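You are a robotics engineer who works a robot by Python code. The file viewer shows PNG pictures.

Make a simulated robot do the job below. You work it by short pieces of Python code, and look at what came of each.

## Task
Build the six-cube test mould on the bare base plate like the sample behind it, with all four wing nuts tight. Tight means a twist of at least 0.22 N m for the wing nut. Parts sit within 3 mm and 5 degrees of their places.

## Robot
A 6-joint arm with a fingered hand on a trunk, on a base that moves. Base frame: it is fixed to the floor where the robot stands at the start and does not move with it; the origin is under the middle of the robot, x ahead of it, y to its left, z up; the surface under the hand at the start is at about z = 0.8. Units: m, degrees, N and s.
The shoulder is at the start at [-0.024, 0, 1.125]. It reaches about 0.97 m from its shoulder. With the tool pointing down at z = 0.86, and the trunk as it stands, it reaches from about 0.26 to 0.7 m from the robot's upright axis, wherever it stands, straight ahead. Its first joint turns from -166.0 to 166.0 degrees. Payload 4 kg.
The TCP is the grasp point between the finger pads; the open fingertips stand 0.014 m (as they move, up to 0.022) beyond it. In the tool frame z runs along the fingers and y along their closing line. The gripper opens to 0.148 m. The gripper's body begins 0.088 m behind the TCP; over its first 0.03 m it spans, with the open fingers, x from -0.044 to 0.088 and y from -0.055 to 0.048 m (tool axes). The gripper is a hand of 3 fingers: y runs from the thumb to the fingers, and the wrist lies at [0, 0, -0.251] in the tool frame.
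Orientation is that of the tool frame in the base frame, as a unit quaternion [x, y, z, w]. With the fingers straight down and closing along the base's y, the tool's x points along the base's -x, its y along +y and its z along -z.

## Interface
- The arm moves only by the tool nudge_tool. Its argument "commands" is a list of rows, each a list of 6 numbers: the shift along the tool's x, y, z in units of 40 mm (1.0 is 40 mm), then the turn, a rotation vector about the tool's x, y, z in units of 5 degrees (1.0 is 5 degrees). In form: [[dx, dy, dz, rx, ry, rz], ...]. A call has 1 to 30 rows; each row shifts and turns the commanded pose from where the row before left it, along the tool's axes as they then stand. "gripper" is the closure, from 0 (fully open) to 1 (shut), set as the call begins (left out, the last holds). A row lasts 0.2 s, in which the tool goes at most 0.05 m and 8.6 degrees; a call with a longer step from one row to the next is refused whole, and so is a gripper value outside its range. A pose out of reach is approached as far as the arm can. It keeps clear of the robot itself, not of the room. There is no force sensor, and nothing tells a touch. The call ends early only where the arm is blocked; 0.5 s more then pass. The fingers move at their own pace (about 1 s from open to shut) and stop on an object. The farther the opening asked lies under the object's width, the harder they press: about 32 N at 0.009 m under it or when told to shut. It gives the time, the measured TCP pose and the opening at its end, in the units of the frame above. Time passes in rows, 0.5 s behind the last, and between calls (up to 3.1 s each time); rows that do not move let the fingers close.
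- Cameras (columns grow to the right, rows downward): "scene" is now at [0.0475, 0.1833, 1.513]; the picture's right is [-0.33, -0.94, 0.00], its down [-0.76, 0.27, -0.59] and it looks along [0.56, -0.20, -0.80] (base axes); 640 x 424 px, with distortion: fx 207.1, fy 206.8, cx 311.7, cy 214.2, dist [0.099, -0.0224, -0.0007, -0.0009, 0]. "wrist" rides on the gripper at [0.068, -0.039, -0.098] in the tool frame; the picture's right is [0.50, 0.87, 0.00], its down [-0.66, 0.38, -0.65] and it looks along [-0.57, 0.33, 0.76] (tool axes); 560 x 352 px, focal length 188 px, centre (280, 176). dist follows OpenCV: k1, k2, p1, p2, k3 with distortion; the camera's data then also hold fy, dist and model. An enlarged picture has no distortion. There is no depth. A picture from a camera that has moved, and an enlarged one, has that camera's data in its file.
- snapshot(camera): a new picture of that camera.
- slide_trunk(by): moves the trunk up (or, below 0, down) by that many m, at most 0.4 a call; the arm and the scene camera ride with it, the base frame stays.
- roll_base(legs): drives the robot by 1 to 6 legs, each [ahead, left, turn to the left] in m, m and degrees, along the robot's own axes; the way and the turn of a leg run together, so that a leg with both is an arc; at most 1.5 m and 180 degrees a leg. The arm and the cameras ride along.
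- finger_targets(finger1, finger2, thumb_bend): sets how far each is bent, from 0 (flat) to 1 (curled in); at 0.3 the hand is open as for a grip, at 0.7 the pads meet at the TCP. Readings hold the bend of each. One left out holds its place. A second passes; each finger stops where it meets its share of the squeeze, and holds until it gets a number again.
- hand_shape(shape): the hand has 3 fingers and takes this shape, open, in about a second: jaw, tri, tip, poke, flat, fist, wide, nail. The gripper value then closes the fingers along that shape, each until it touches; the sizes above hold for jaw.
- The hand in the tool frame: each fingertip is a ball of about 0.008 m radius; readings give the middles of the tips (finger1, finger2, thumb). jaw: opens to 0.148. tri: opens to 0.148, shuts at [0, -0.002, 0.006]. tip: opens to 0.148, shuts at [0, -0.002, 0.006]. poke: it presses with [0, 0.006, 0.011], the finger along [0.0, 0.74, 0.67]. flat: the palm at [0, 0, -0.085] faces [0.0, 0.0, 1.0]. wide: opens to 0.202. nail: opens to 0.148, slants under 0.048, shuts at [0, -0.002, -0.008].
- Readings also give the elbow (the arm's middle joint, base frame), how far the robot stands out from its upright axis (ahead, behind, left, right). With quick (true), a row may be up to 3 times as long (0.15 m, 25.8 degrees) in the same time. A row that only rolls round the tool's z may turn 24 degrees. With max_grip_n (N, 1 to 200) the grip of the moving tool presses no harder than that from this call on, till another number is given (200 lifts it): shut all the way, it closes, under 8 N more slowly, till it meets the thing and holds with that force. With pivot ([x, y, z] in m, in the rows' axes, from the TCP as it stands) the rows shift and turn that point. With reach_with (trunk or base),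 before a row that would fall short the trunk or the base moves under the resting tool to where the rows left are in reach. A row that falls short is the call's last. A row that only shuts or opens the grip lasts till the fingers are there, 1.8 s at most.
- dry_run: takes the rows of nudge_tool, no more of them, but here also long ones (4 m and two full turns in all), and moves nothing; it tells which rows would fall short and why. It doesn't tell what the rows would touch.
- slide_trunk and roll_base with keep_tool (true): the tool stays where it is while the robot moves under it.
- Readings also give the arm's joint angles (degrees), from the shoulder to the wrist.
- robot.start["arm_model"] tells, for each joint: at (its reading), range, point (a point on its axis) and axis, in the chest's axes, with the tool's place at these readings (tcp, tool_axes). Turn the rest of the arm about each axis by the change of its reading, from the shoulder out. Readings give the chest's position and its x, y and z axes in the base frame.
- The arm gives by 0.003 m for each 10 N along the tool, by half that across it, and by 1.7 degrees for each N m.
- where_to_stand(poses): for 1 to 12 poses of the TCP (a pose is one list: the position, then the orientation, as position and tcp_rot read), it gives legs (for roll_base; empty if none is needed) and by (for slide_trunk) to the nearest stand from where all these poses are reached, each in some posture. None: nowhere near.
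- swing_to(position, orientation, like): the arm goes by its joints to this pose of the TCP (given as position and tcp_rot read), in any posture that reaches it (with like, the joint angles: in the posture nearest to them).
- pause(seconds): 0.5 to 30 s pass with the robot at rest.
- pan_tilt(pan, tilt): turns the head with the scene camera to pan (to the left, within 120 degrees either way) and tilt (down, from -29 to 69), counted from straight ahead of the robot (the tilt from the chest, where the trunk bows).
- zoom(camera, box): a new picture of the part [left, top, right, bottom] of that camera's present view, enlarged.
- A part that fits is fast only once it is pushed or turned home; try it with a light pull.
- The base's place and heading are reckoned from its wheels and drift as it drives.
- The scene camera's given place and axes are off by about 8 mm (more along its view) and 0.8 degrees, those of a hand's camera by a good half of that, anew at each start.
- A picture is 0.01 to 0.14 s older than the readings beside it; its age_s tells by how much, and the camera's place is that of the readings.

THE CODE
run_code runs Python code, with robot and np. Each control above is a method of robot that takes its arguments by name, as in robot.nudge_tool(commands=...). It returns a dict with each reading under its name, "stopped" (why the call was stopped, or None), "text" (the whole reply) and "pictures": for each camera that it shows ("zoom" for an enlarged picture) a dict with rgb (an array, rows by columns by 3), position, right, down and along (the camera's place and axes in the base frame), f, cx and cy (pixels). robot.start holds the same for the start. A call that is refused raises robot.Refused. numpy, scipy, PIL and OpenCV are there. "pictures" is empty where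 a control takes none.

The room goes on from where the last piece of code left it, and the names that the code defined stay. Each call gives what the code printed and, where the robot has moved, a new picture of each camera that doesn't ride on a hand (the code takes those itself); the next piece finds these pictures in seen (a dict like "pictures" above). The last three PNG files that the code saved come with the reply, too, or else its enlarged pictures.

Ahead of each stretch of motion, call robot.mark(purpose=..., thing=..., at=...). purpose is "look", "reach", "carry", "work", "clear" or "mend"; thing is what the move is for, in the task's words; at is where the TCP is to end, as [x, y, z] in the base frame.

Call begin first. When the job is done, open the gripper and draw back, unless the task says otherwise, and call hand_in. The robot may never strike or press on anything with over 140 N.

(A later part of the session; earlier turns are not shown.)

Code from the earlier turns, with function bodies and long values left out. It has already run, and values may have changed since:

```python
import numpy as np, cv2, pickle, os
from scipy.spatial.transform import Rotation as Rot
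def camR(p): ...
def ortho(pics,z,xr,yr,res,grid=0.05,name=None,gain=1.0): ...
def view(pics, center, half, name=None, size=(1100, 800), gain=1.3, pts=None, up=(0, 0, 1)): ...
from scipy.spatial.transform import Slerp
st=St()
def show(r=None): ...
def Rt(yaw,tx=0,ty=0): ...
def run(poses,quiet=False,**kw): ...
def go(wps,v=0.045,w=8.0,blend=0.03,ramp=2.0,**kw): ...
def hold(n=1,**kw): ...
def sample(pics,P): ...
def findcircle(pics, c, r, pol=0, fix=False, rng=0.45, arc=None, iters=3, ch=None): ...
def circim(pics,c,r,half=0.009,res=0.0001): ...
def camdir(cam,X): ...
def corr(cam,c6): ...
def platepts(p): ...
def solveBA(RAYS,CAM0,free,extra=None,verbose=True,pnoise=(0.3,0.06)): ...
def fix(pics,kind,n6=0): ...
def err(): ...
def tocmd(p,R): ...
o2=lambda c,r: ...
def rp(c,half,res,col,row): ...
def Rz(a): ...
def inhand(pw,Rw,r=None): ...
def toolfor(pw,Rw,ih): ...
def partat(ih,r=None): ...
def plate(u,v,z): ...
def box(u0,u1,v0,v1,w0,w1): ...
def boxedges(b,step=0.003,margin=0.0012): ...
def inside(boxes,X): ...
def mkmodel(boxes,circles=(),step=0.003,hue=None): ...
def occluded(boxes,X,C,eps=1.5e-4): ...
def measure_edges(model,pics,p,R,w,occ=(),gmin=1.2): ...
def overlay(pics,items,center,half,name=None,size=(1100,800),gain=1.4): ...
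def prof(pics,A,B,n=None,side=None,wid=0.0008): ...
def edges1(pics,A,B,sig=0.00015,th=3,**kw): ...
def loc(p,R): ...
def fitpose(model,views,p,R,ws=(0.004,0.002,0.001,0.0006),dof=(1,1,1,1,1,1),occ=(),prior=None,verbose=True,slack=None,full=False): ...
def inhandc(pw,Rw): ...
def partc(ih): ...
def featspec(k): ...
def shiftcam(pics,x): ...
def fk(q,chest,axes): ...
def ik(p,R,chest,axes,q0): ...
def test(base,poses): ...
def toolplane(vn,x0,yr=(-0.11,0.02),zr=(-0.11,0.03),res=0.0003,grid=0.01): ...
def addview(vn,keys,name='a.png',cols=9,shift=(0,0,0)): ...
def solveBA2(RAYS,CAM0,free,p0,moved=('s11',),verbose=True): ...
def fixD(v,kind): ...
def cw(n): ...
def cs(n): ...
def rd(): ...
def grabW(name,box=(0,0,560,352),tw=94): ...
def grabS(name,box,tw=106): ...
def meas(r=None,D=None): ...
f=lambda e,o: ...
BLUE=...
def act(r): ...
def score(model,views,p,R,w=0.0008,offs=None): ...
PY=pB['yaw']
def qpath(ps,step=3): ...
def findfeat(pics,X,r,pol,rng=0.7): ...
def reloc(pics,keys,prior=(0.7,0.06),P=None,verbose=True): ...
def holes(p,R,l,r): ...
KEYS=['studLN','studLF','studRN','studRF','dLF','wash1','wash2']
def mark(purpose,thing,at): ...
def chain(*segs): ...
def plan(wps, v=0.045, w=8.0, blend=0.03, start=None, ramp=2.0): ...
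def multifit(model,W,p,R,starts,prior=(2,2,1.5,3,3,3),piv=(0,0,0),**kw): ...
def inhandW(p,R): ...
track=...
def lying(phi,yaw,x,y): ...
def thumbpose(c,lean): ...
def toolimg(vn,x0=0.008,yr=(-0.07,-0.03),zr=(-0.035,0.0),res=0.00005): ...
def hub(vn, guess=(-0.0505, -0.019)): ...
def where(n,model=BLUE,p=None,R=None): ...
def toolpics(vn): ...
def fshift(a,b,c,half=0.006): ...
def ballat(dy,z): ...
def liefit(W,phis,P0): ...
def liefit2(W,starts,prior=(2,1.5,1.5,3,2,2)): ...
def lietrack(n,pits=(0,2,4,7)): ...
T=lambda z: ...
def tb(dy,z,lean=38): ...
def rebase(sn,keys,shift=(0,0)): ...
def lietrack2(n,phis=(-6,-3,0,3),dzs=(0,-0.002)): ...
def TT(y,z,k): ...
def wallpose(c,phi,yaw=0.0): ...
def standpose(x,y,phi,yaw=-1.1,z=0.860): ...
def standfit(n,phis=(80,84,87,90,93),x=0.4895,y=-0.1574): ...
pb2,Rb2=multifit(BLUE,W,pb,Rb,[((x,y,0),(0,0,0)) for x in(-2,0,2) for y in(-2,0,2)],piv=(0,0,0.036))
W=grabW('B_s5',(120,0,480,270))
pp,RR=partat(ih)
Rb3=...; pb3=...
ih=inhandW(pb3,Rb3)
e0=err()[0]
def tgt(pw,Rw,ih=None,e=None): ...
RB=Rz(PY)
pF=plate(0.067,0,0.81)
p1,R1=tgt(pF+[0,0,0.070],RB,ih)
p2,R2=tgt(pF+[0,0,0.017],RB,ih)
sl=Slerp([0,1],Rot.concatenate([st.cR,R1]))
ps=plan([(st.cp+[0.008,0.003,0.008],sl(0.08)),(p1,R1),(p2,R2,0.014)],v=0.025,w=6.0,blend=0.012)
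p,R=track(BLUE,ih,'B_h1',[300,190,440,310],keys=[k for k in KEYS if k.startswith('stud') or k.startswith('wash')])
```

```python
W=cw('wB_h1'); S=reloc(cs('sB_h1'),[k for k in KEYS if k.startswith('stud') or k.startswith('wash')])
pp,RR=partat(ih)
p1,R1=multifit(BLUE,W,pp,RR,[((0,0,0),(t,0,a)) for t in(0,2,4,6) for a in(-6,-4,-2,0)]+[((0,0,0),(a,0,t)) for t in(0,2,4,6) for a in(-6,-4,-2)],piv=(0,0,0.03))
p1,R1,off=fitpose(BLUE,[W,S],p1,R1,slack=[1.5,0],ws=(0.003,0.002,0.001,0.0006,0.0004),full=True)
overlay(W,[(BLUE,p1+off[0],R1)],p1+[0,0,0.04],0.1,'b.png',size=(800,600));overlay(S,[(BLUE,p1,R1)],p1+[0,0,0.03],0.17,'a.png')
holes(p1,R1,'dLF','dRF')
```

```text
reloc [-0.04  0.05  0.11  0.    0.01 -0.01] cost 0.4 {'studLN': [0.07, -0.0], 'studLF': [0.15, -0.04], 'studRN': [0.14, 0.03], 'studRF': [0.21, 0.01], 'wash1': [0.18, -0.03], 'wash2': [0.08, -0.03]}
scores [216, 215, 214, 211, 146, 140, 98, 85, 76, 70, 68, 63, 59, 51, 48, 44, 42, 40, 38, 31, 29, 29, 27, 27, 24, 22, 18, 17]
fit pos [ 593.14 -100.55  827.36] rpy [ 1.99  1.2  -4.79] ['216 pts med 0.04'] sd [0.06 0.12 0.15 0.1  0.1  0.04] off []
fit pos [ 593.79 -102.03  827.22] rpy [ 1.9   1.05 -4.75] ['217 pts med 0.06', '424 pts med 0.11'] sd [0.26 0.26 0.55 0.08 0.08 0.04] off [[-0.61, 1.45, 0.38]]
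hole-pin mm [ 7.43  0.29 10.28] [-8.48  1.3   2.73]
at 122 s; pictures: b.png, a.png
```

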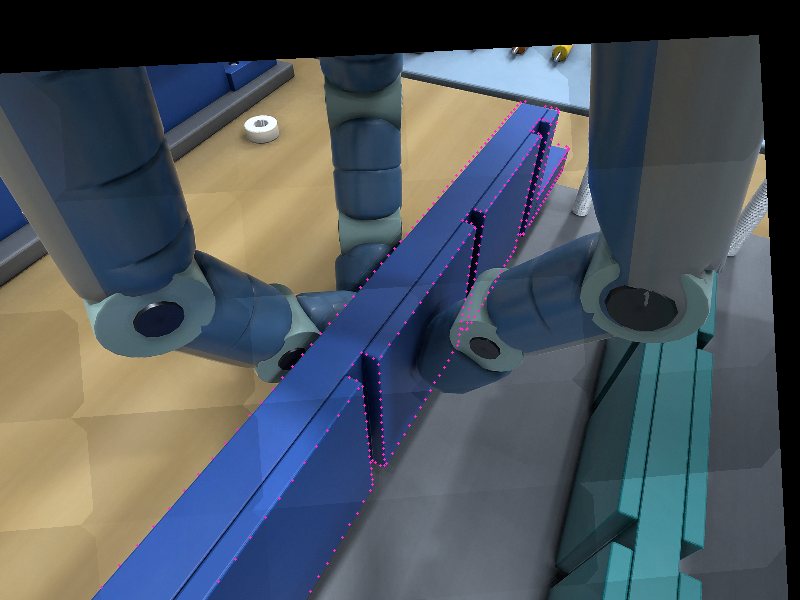

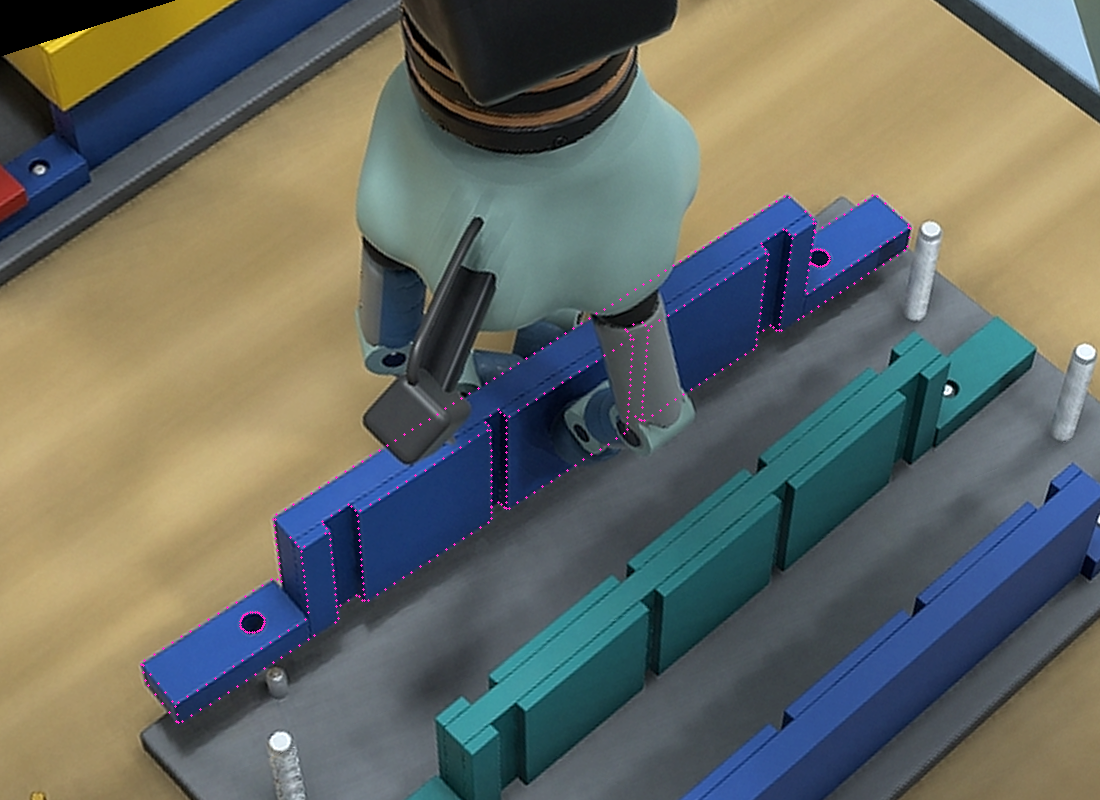

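```python
def corr(p1,R1,pw,Rw):
    """commanded pose that takes a held part from its seen pose to the wanted one"""
    dR=Rw*R1.inv(); e=err()[0]; pm=st.cp+e
    return np.array(pw)+dR.apply(pm-p1)-e, dR*st.cR
ih=inhandW(p1+off[0],R1)
pt,Rtt=corr(p1,R1,pF+[0,0,0.0145],RB)
go([(pt,Rtt)],v=0.003,w=2.0,ramp=1.0)
K2=[k for k in KEYS if k.startswith('stud') or k.startswith('wash')]
p1,R1=track(BLUE,ih,'B_h2',[300,190,440,310],keys=K2,starts=[((0,0,0),(t,0,a)) for t in(-1.5,0,1.5) for a in(-3,-1.5,0,1.5)])
holes(p1,R1,'dLF','dRF')
```

```text
t 122.9 stop=None pos [ 0.5965 -0.0996  0.8587] yaw -87.16 zax [ 0.0086 -0.0606 -0.9981] open 0.0154
   meas-cmd mm [-2.3  1.9 -4.3] deg [ 0.08 -0.21 -0.14] bend [0.72, 0.7, 0.64] tips [[0.0037, 0.0068, 0.0003], [-0.0055, 0.0057, 0.0065], [0.0002, -0.0168, 0.0052]]
   q [14.6, 26.9, 0.0, 122.8, -3.4, 21.6, -14.0] chest [0.1631, 0.0202, 1.1294] base [0.2197, 0.0216, 0.1]
Traceback (most recent call last):
  File "code51", line 11, in track
    W=grabW('w'+wn,wbox); S=grabS('s'+wn,sbox)
  File "code38", line 13, in grabW
    VW[name]={'pics':tiles('wrist',list(box),tw),'r':rd(),'D':st.D,'cmd':(st.cp.copy(),st.cR)}; return cw(name)
                                                                                                       ~~^^^^^^
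  File "code38", line 9, in cw
    def cw(n): return fixD(VW[n],'w')
                      ~~~~^^^^^^^^^^^
  File "code38", line 7, in fixD
    C,M=corr(v['pics'][0],CAL[kind]); Q,t=v['D']; C=Q.apply(C)+t; M=Q.apply(M)
        ~~~~^^^^^^^^^^^^^^^^^^^^^^^^
TypeError: corr() missing 2 required positional arguments: 'pw' and 'Rw'
at 123 s; pictures: scene, 2408_zoom.png, 2409_zoom.png, 2410_zoom.png
```

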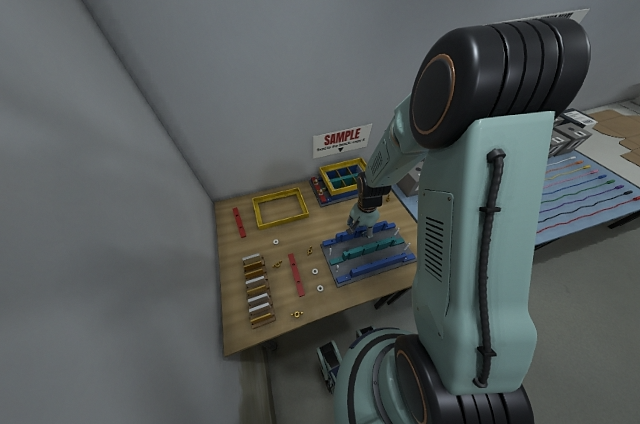

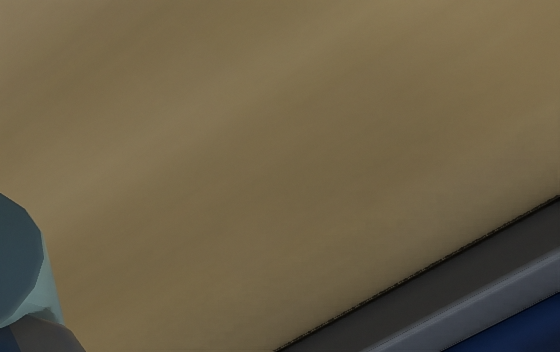

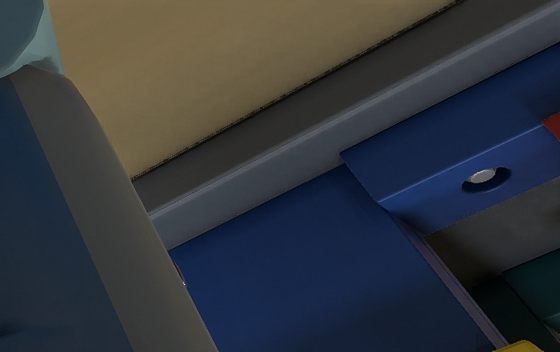

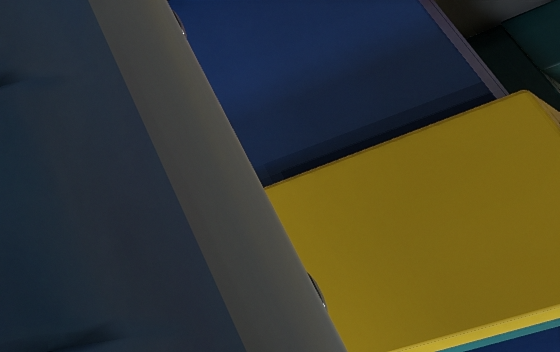

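```python
retarget=corr
def corr(cam,c6):
    M=camR(cam); 
    return cam['position']+M.T@np.array(c6[:3])/1e3, Rot.from_rotvec(np.radians(c6[3:6])).as_matrix().T@M
p1,R1=track(BLUE,ih,'B_h2',[300,190,440,310],keys=K2,starts=[((0,0,0),(t,0,a)) for t in(-1.5,0,1.5) for a in(-3,-1.5,0,1.5)])
holes(p1,R1,'dLF','dRF')
```

```text
reloc [-0.06  0.1   0.1   0.    0.01 -0.01] cost 0.5 {'studLN': [0.12, -0.07], 'studLF': [0.19, -0.13], 'studRN': [0.18, -0.05], 'studRF': [0.23, -0.07], 'wash1': [0.22, -0.09], 'wash2': [0.11, -0.08]}
scores [241, 237, 78, 73, 72, 69, 65, 63, 61, 60, 60, 39]
fit pos [ 594.26 -101.25  826.45] rpy [ 0.71  0.08 -1.79] ['255 pts med 0.05'] sd [0.06 0.11 0.13 0.08 0.09 0.04] off []
fit pos [ 593.98 -101.63  825.75] rpy [ 0.81  0.01 -1.79] ['259 pts med 0.06', '409 pts med 0.08'] sd [0.24 0.24 0.51 0.07 0.08 0.03] off [[0.28, 0.46, 0.78]]
vs predicted mm [-0.35  0.44 -2.45] deg [ 0.71 -0.28 -1.16]
hole-pin mm [1.7  1.08 6.63] [-2.36  1.31  3.43]
at 123 s; pictures: b.png, a.png
```

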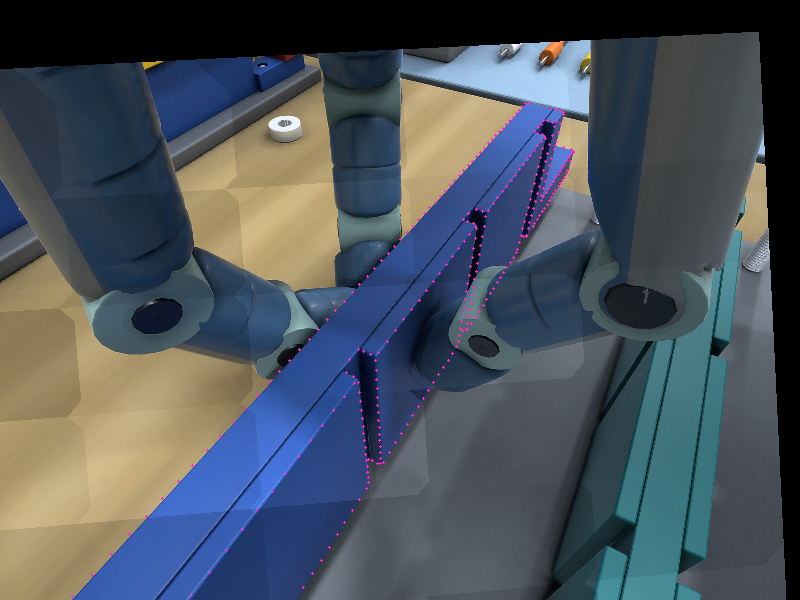

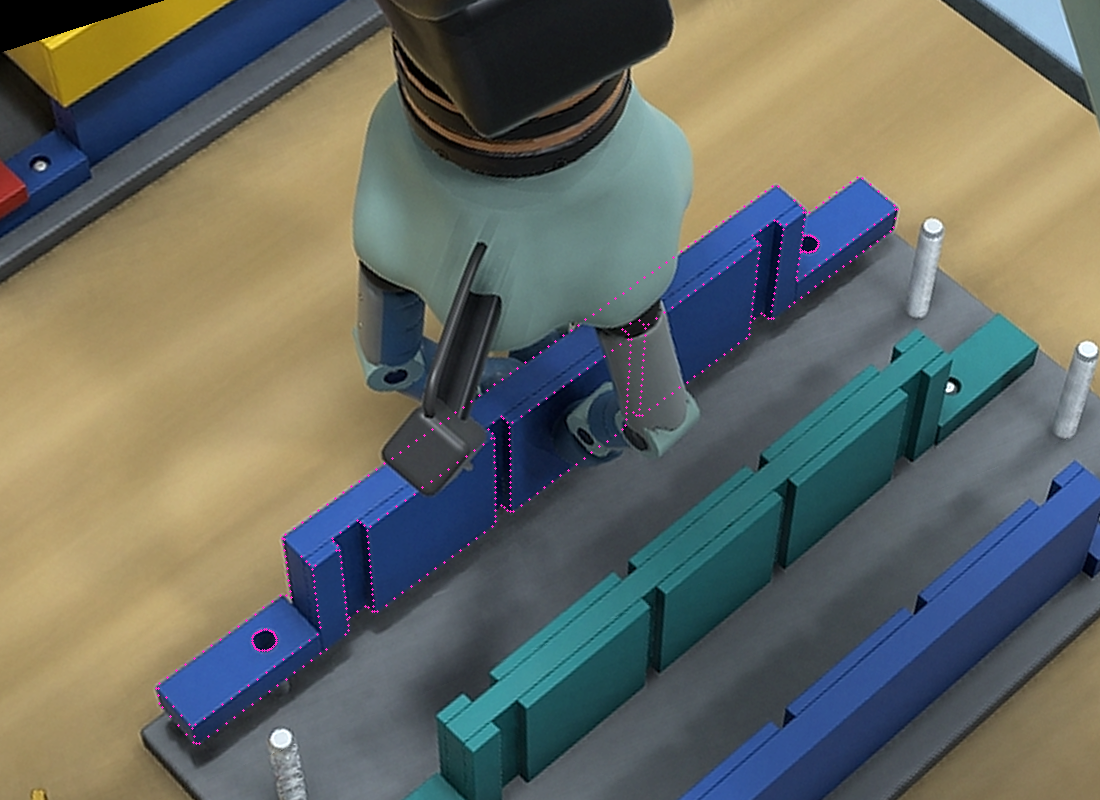

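```python
ih=inhandW(p1+[0.00028,0.00046,0.00078],R1)
Rw=Rz(PY+0.5)*Rot.from_euler('x',-0.3,degrees=True)
pt,Rtt=retarget(p1,R1,pF+[0,0,0.0140],Rw)
run([(pt,Rtt)]+[(pt+[0,0,-d/1e3],Rtt) for d in(1.5,4,6.5,9,11.5,13.5,15.3)])
ihx=inhandW(pF,RB)
p1,R1=track(BLUE,ihx,'B_h3',[300,190,440,310],keys=K2,starts=[((0,0,z),(t,0,a)) for z,t in((0,0),(5,2.5),(5,-2.5),(10,0)) for a in(-1,0,1)])
holes(p1,R1,'dLF','dRF')
```

```text
t 125.0 stop=None pos [ 0.5958 -0.0993  0.8452] yaw -85.93 zax [ 0.0129 -0.083  -0.9965] open 0.0152
   meas-cmd mm [-3.2  2.8 -0.7] deg [-0.1  -0.38 -0.44] bend [0.72, 0.7, 0.64] tips [[0.0037, 0.0068, 0.0003], [-0.0055, 0.0057, 0.0065], [0.0002, -0.0168, 0.0052]]
   q [13.7, 28.9, 0.0, 123.2, -8.1, 18.7, -10.1] chest [0.163, 0.0202, 1.1295] base [0.2197, 0.0216, 0.1]
reloc [-0.01 -0.04  0.04  0.    0.01 -0.01] cost 0.5 {'studLN': [0.07, 0.03], 'studLF': [0.17, 0.03], 'studRN': [0.17, 0.04], 'studRF': [0.23, -0.01], 'wash1': [0.19, 0.01], 'wash2': [0.06, 0.03]}
scores [251, 249, 247, 127, 127, 103, 91, 86, 84, 75, 74, 65]
fit pos [ 594.85 -102.32  809.9 ] rpy [-0.17 -0.12 -0.73] ['267 pts med 0.05'] sd [0.06 0.1  0.12 0.08 0.09 0.04] off []
fit pos [ 593.8  -102.33  810.16] rpy [-0.07 -0.19 -0.74] ['267 pts med 0.06', '385 pts med 0.10'] sd [0.27 0.27 0.58 0.07 0.08 0.03] off [[1.04, 0.1, -0.18]]
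vs predicted mm [-3.55  3.26 -0.5 ] deg [-0.17 -0.57 -0.41]
hole-pin mm [ -0.57   0.44 -10.69] [ -0.45   0.55 -10.42]
at 125 s; pictures: scene, b.png, a.png
```

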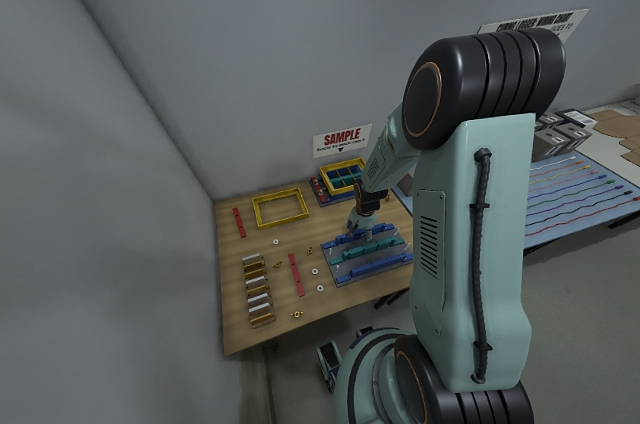

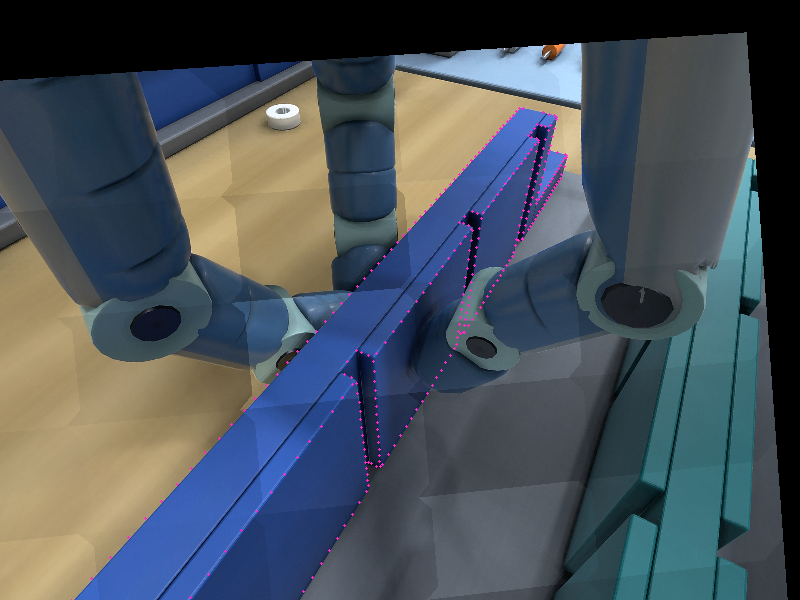

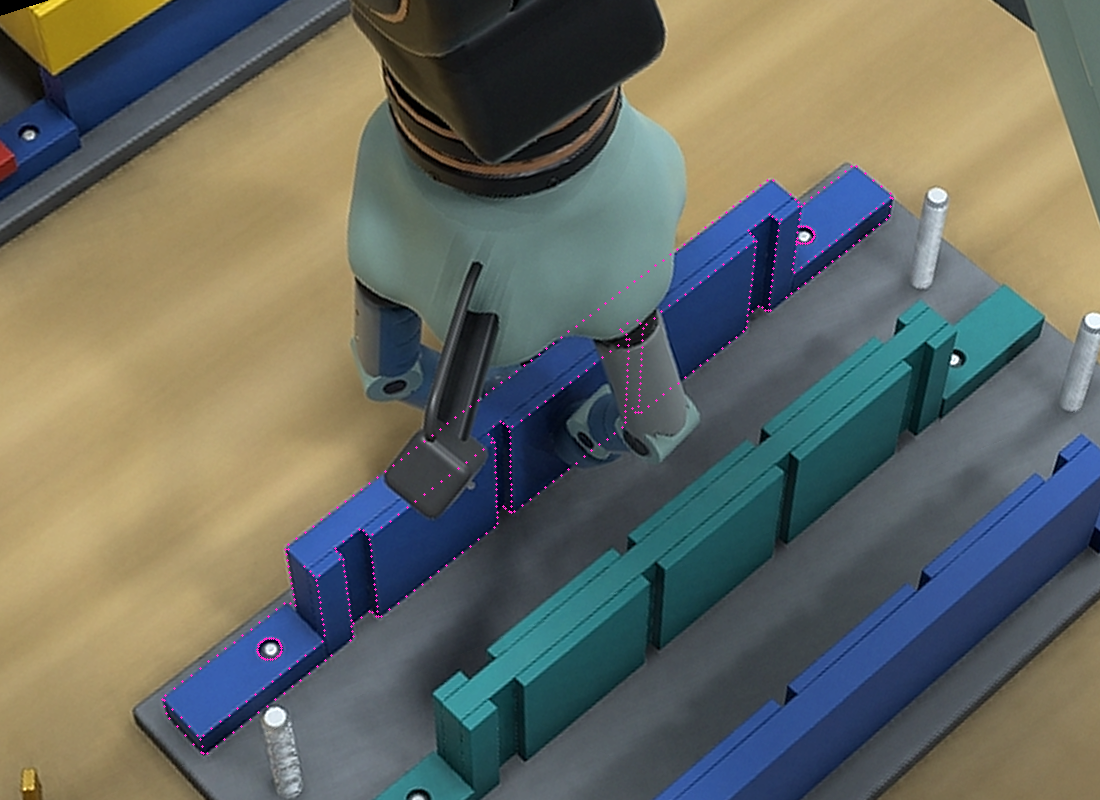

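```python
pWB,RWB=p1,R1
print(BAR['boxes'],BAR.get('hue'),[k for k in BAR])
S=grabS('tab2',[205,170,345,345])
S=reloc(S,['studLN','studLF','wash1','wash2','wash3'])
ortho(S,0.808,(0.38,0.94),(0.03,0.42),0.0005,name='a.png',gain=1.3)
BARn=dict(BAR,hue=None)
pb2_,Rb2_=fitpose(BARn,[S],[0.823,0.332,0.8],Rz(4.5),ws=(0.006,0.004,0.002,0.001,0.0006),dof=(1,1,0,0,0,1))
overlay(S,[(BARn,pb2_,Rb2_)],pb2_,0.1,'b.png')
```

```text
[(array([-0.0799, -0.0099,  0.    ]), array([0.0799, 0.0099, 0.0079]))] red ['X', 'T', 'boxes', 'hue']
reloc [-0.12 -0.05  0.03  0.01 -0.   -0.02] cost 0.2 {'studLN': [0.13, 0.07], 'studLF': [0.11, 0.06], 'wash1': [0.04, 0.06], 'wash2': [0.11, 0.06], 'wash3': [-0.02, 0.1]}
fit pos [824.03 329.86 800.  ] rpy [0.   0.   5.47] ['238 pts med 0.10'] sd [0.16 0.06 0.07] off []
at 125 s; pictures: a.png, b.png
```

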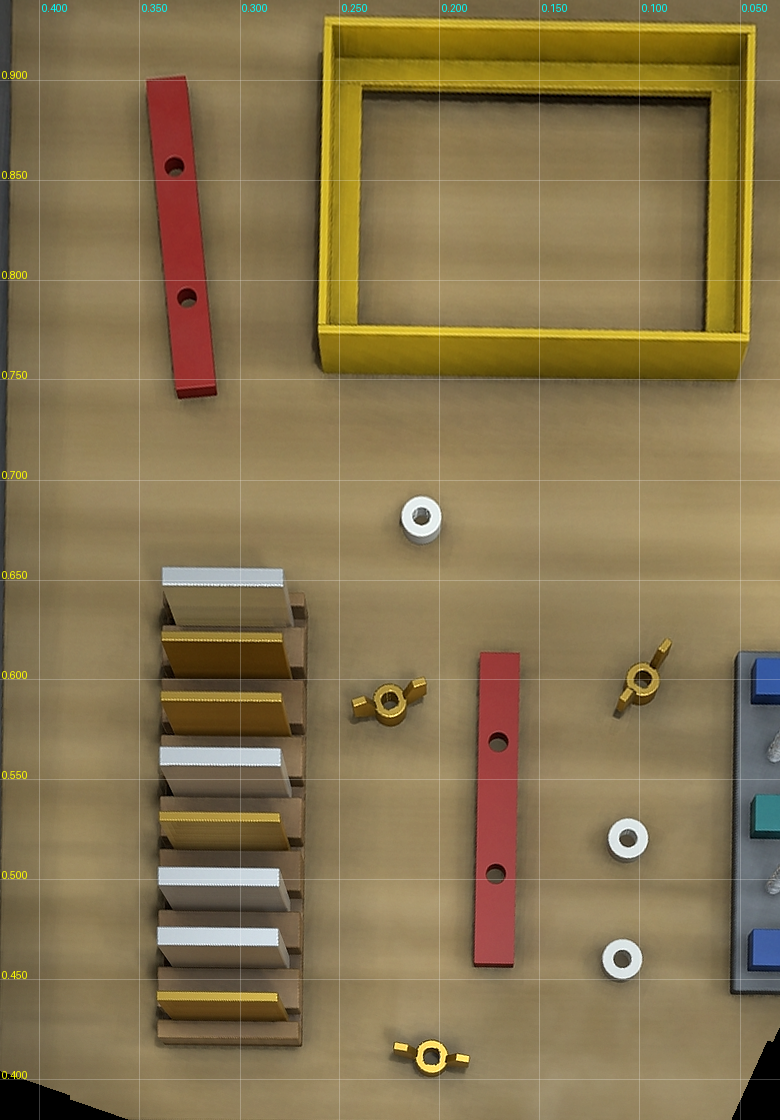

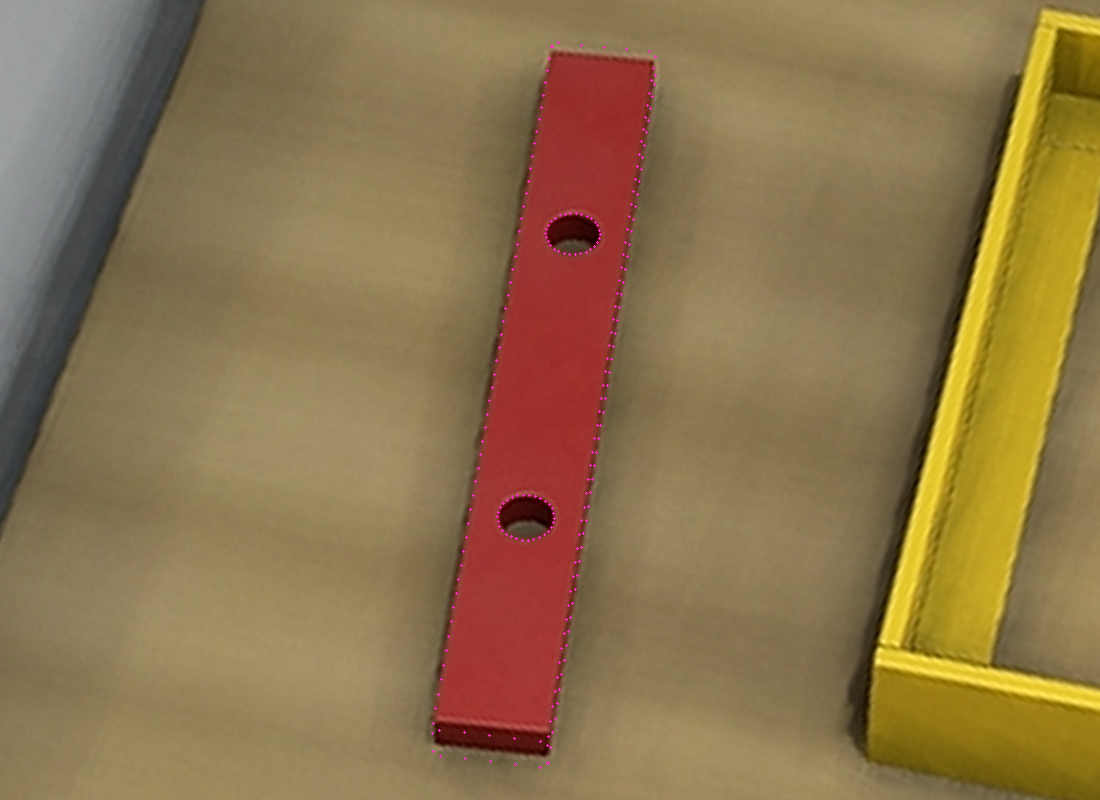

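```python
BAR2=(pb2_.copy(),Rb2_)
mark('clear','blue side wall',[st.cp[0],st.cp[1],0.90])
hold(2,gripper=0.66,quiet=True)
Rb=Rt(5.47)
ps=plan([(np.array([st.cp[0]-0.001,st.cp[1]+0.002,0.905]),st.cR,0.02),(np.array([0.76,0.22,0.915]),Rt(-10)),(np.array([0.823,0.328,0.885]),Rb)],v=0.045,w=8.0,blend=0.018)
print(len(ps)); print(np.round(qpath(ps,4),1))
show()
```

```text
17
[[ 14.1  28.4   0.  122.2  -7.3  20.7 -11.6   0. ]
 [  7.7  21.8   0.  119.8  -5.8  29.8 -18.    0. ]
 [ -8.2  28.2   0.  105.7  -5.1  38.1 -34.9   0. ]
 [-19.6  40.3   0.   81.1  -3.4  51.5 -57.2   0. ]
 [-26.4  62.2   0.   41.9  -3.6  69.1 -67.9   0. ]
 [-26.4  62.2   0.   41.9  -3.6  69.1 -67.9   0. ]]
t 126.6 stop=None pos [ 0.5966 -0.0992  0.8422] yaw -85.93 zax [ 0.0129 -0.083  -0.9965] open 0.0515
   meas-cmd mm [-2.4  2.8 -3.7] deg [-0.1  -0.38 -0.44] bend [0.56, 0.56, 0.56] tips [[0.0294, 0.017, 0.006], [-0.0294, 0.0174, 0.0061], [-0.0001, -0.0329, 0.006]]
   q [13.7, 29.2, 0.0, 123.1, -8.3, 18.7, -9.8] chest [0.1625, 0.0204, 1.1294] base [0.2197, 0.0216, 0.1]
at 127 s; pictures: scene
```

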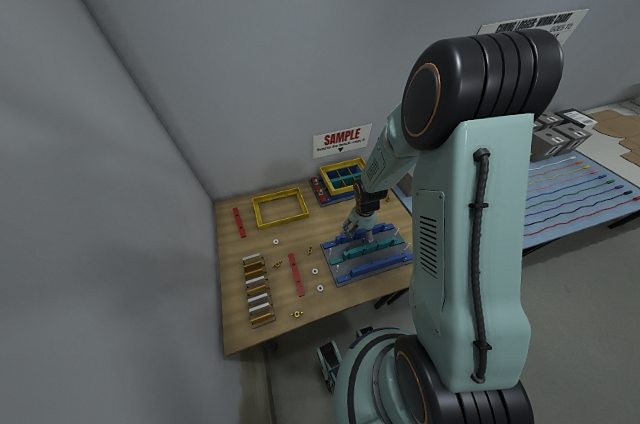

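```python
st.cp=st.cp+[-0.0015,0.0012,-0.0035]; st.cR=Rot.from_rotvec(np.radians([-0.05,-0.35,-0.3]))*st.cR
ps=plan([(np.array([st.cp[0],st.cp[1]+0.002,0.905]),st.cR,0.02),(np.array([0.76,0.22,0.915]),Rt(-10)),(np.array([0.823,0.328,0.875]),Rb)],v=0.045,w=8.0,blend=0.018)
mark('reach','red clamp bar',[0.824,0.330,0.812])
run(ps)
act(robot.hand_shape(shape='nail'))
print(st.r['text'])
```

```text
t 130.5 stop=None pos [0.8198 0.33   0.8762] yaw 5.66 zax [-0.008  -0.0004 -1.    ] open 0.0515
   meas-cmd mm [-3.2  2.   1.2] deg [-0.02  0.46  0.19] bend [0.56, 0.56, 0.56] tips [[0.0294, 0.017, 0.006], [-0.0294, 0.0174, 0.0061], [-0.0001, -0.0329, 0.006]]
   q [-26.6, 63.0, 0.0, 41.8, -3.5, 68.8, -67.9] chest [0.1624, 0.0204, 1.1294] base [0.2196, 0.0216, 0.1]
t 131.4 stop=None pos [0.8198 0.3297 0.876 ] yaw 5.43 zax [-0.0061  0.0017 -1.    ] open 0.1428
   meas-cmd mm [-3.2  1.7  1. ] deg [ 0.1   0.35 -0.04] bend [0.31, 0.3, 0.32] tips [[0.0701, 0.0407, 0.0077], [-0.0712, 0.0409, 0.0068], [-0.0001, -0.0811, 0.0073]]
   q [-26.6, 62.8, 0.0, 42.2, -3.4, 68.4, -67.9] chest [0.1625, 0.0204, 1.1294] base [0.2197, 0.0216, 0.1]
time_s: 131.4
position: [0.8177, 0.3289, 0.876]
tcp_rot: [-0.046, 0.999, 0.001, -0.003]
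opening: 0.1428
shape: nail
bend: [0.31, 0.3, 0.32]
fingertips: [[0.0701, 0.0407, 0.0077], [-0.0712, 0.0409, 0.0068], [-0.0001, -0.0811, 0.0073]]
joint angles: [-26.6, 62.8, 0.0, 42.2, -3.4, 68.4, -67.9]
elbow: [0.5216, 0.1781, 1.222]
trunk travel left (down, up): [-0.275, 0.042]
robot x, y, heading: [0.2197, 0.0216, 0.1]
stands out: [0.679, 0.278, 0.37, 0.26]
chest position: [0.1625, 0.0204, 1.1294]
chest axes: [[0.9912, -0.0029, -0.1322], [0.0029, 1.0, 0.0], [0.1322, -0.0004, 0.9912]]
head pan, tilt: [-19.5, 53.5]
at 131 s; pictures: scene
```

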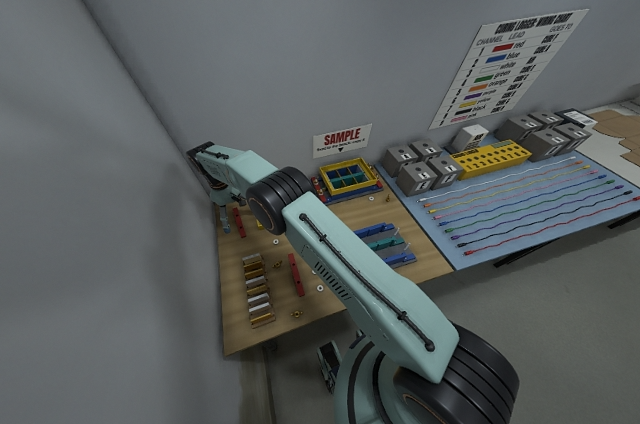

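```python
e=err()[0]; Rb=Rt(5.47)
pc=np.array([0.8240,0.3299,0])+Rb.apply([0,0.006,0])
go([(np.array([pc[0]+0.002,pc[1]-0.0005,0.835]),Rb)],v=0.02,gripper=0.72)
W=grabW('bar2_a',(120,0,480,300))
p,R=fitpose(BARn,[W],*BAR2,ws=(0.004,0.002,0.001,0.0006),dof=(1,1,1,0,0,1))
overlay(W,[(BARn,p,R)],meas()[0]+[0,0,-0.015],0.06,'b.png')
print(np.round(inhandW(p,R)[0]*1e3,1))
```

```text
t 133.0 stop=None pos [0.8249 0.3378 0.8355] yaw 5.43 zax [-0.0061  0.0017 -1.    ] open 0.0527
   meas-cmd mm [-0.6  2.4  0.5] deg [ 0.1   0.35 -0.04] bend [0.62, 0.62, 0.47] tips [[0.0266, 0.0149, -0.0078], [-0.0258, 0.0139, -0.0082], [0.0002, -0.0375, -0.0004]]
   q [-26.8, 68.6, 0.0, 36.9, -3.5, 67.9, -67.6] chest [0.1625, 0.0204, 1.1294] base [0.2197, 0.0216, 0.1]
fit pos [823.82 330.66 799.43] rpy [0.   0.   5.51] ['222 pts med 0.07'] sd [0.14 0.07 0.24 0.04] off []
[ 1.5 -7.1 36.1]
at 133 s; pictures: scene, b.png
```

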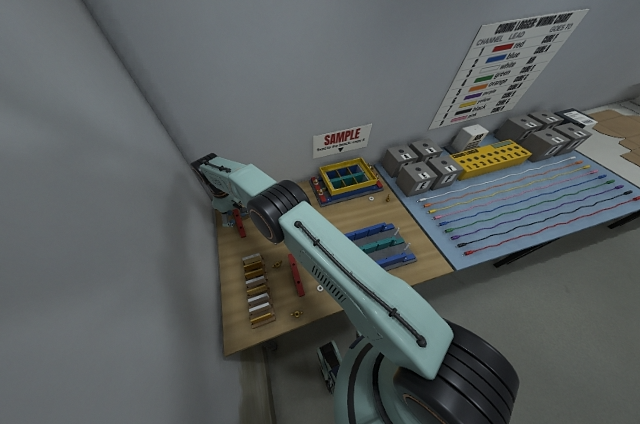

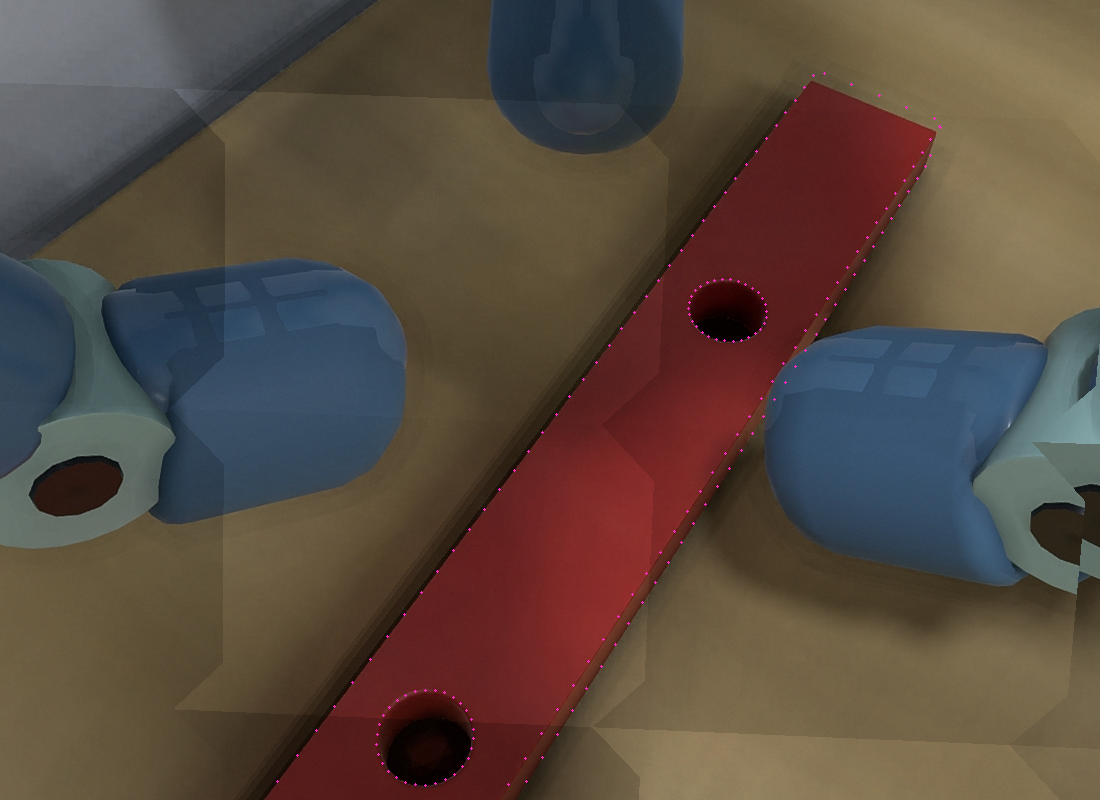

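```python
r=robot.snapshot(camera='wrist'); print({k:v for k,v in r.items() if k not in('pictures','text')})
W=grabW('bar2_b',(120,0,480,300))
view(W,meas()[0]+[0,0,0.01],0.085,'b.png')
S=grabS('bar2_b',[205,195,250,240],tw=106)
view(S,meas()[0],0.08,'a.png')
print(robot.start['text'] if 'text' in robot.start else robot.start.keys())
```

```text
{'stopped': None, 'taken': ''}
time_s: 0.0
position: [0.4265, 0.1706, 1.0329]
tcp_rot: [0.0, 1.0, 0.0, 0.001]
opening: 0.1476
shape: jaw
bend: [0.3, 0.3, 0.3]
fingertips: [[0.0717, 0.0411, 0.0056], [-0.0711, 0.0408, 0.0055], [-0.0001, -0.0826, 0.0048]]
joint angles: [-21.8, 15.6, 0.0, 103.4, -3.5, 54.0, -66.3]
elbow: [0.1487, 0.0537, 1.4549]
trunk travel left (down, up): [-0.275, 0.042]
robot x, y, heading: [0.0034, -0.0033, -0.0]
stands out: [0.509, 0.278, 0.353, 0.26]
chest position: [-0.0545, -0.0002, 1.1291]
chest axes: [[0.9912, 0.0, -0.1322], [0.0, 1.0, 0.0], [0.1322, 0.0, 0.9912]]
head pan, tilt: [-19.5, 53.5]
at 133 s; pictures: b.png, a.png
```

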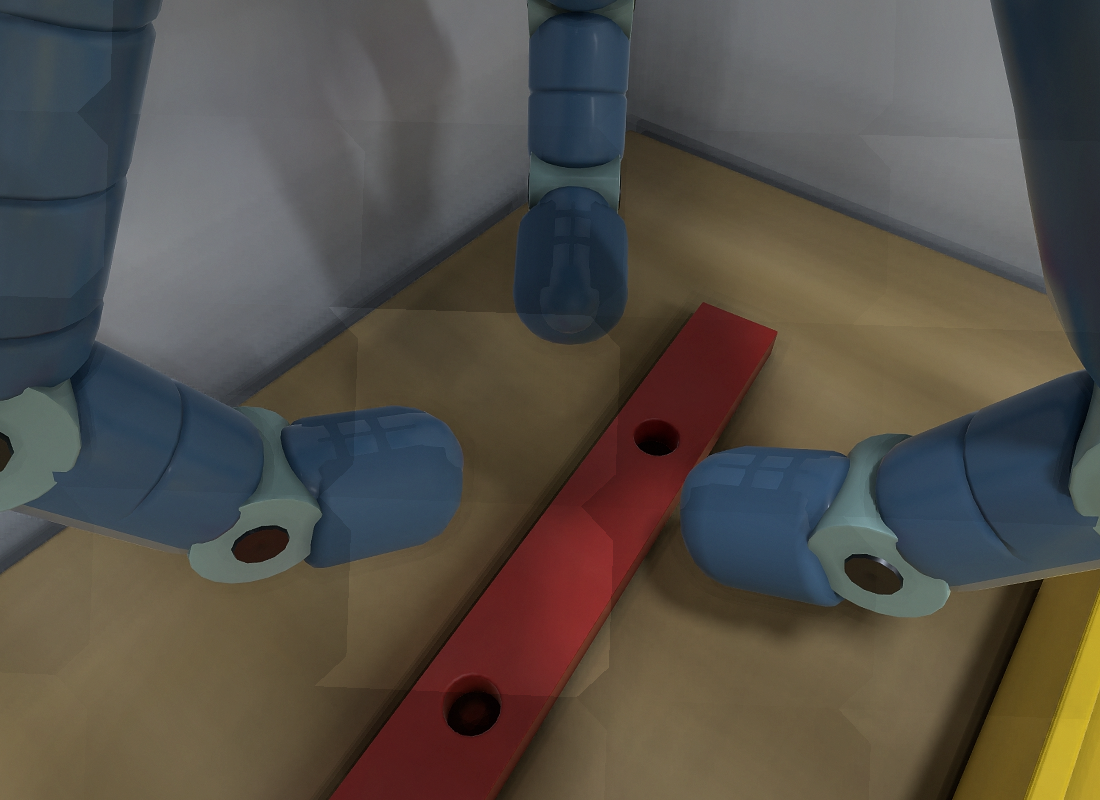

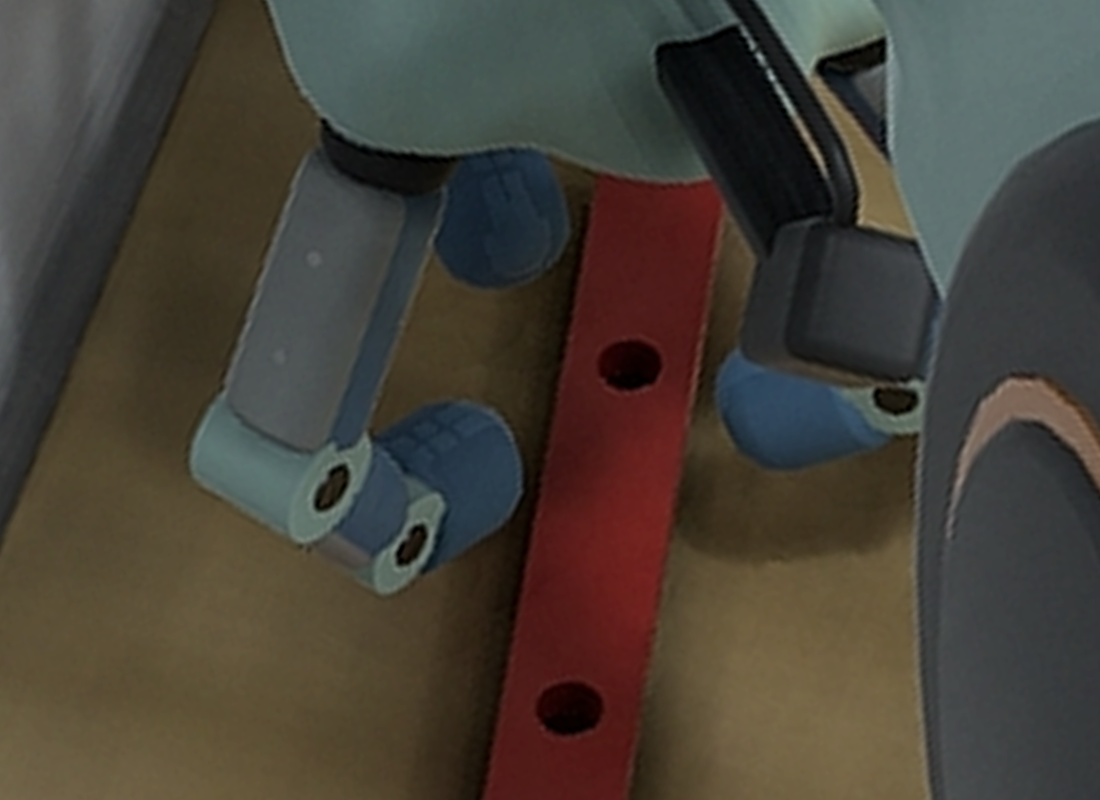

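```python
p0=st.cp+st.cR.apply([0.001,0.0005,0])
go([(np.r_[p0[:2],0.807],st.cR,0.012),(np.r_[p0[:2],0.801],st.cR,0.003)],blend=0.002,ramp=1.0,gripper=0.695)
W=grabW('bar2_c',(120,0,480,300))
p,R=fitpose(BARn,[W],p,R,ws=(0.003,0.002,0.001,0.0006),dof=(1,1,1,0,0,1))
overlay(W,[(BARn,p,R)],meas()[0]+[0,0,0.005],0.06,'b.png')
print(np.round(inhandW(p,R)[0]*1e3,1))
```

```text
t 134.9 stop=None pos [0.8224 0.3374 0.8015] yaw 5.43 zax [-0.0061  0.0017 -1.    ] open 0.0469
   meas-cmd mm [-2.   1.6  0.5] deg [ 0.1   0.35 -0.04] bend [0.62, 0.62, 0.5] tips [[0.0266, 0.0149, -0.0078], [-0.0268, 0.0152, -0.0085], [-0.0003, -0.0315, -0.008]]
   q [-26.7, 71.7, 0.0, 36.2, -3.5, 65.6, -67.6] chest [0.1626, 0.0204, 1.1294] base [0.2197, 0.0216, 0.1]
fit pos [823.41 331.02 798.04] rpy [0.   0.   5.41] ['217 pts med 0.04'] sd [0.17 0.08 0.2  0.04] off []
[-0.5 -6.4  3.4]
at 135 s; pictures: scene, b.png
```

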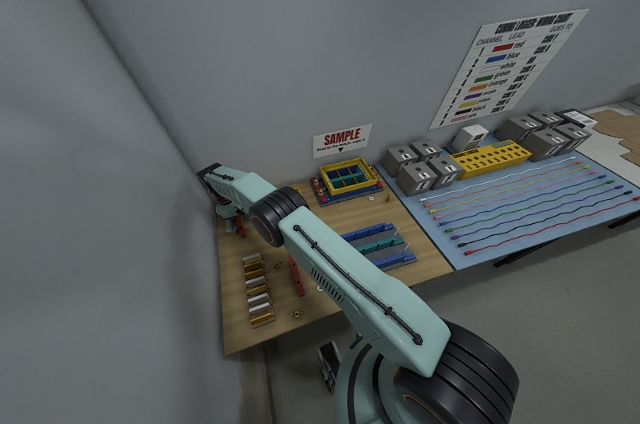

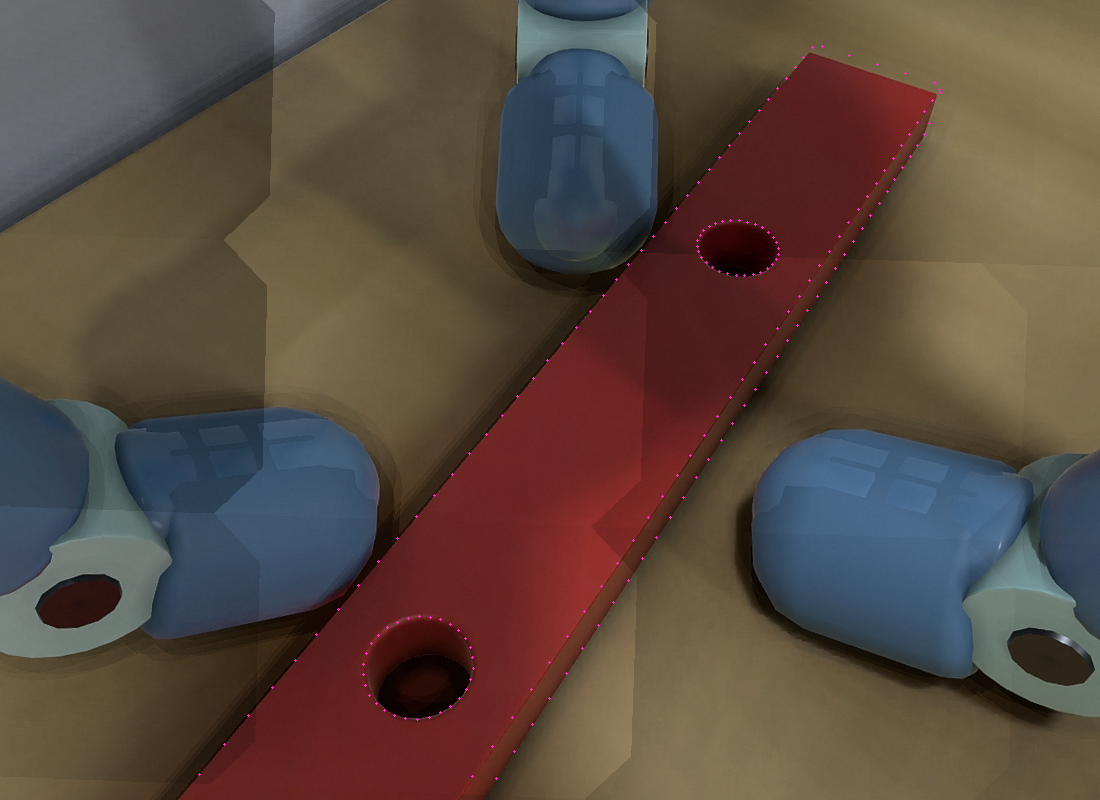

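```python
p0=st.cp+st.cR.apply([0,0.0008,0])
run([(p0+[0,0,-0.002],st.cR),(p0+[0,0,-0.004],st.cR)])
W=grabW('bar2_d',(120,0,480,300))
p,R=fitpose(BARn,[W],p,R,ws=(0.003,0.002,0.001,0.0006),dof=(1,1,1,0,0,1))
overlay(W,[(BARn,p,R)],meas()[0]+[0,0,0.005],0.06,'b.png')
print(np.round(inhandW(p,R)[0]*1e3,1))
```

```text
t 135.6 stop=None pos [0.8237 0.3366 0.8004] yaw 5.43 zax [-0.0041  0.0018 -1.    ] open 0.0474
   meas-cmd mm [-0.7 -0.   3.4] deg [ 0.1   0.23 -0.04] bend [0.62, 0.62, 0.5] tips [[0.0266, 0.0149, -0.0078], [-0.0268, 0.0152, -0.0085], [-0.0003, -0.0315, -0.008]]
   q [-26.8, 72.2, 0.0, 35.6, -3.5, 65.6, -67.5] chest [0.1622, 0.0203, 1.1295] base [0.2197, 0.0216, 0.1]
fit pos [821.69 332.43 799.87] rpy [0.   0.   5.48] ['219 pts med 0.05'] sd [0.16 0.08 0.19 0.04] off []
[ 2.3 -3.9  0.5]
at 136 s; pictures: scene, b.png
```

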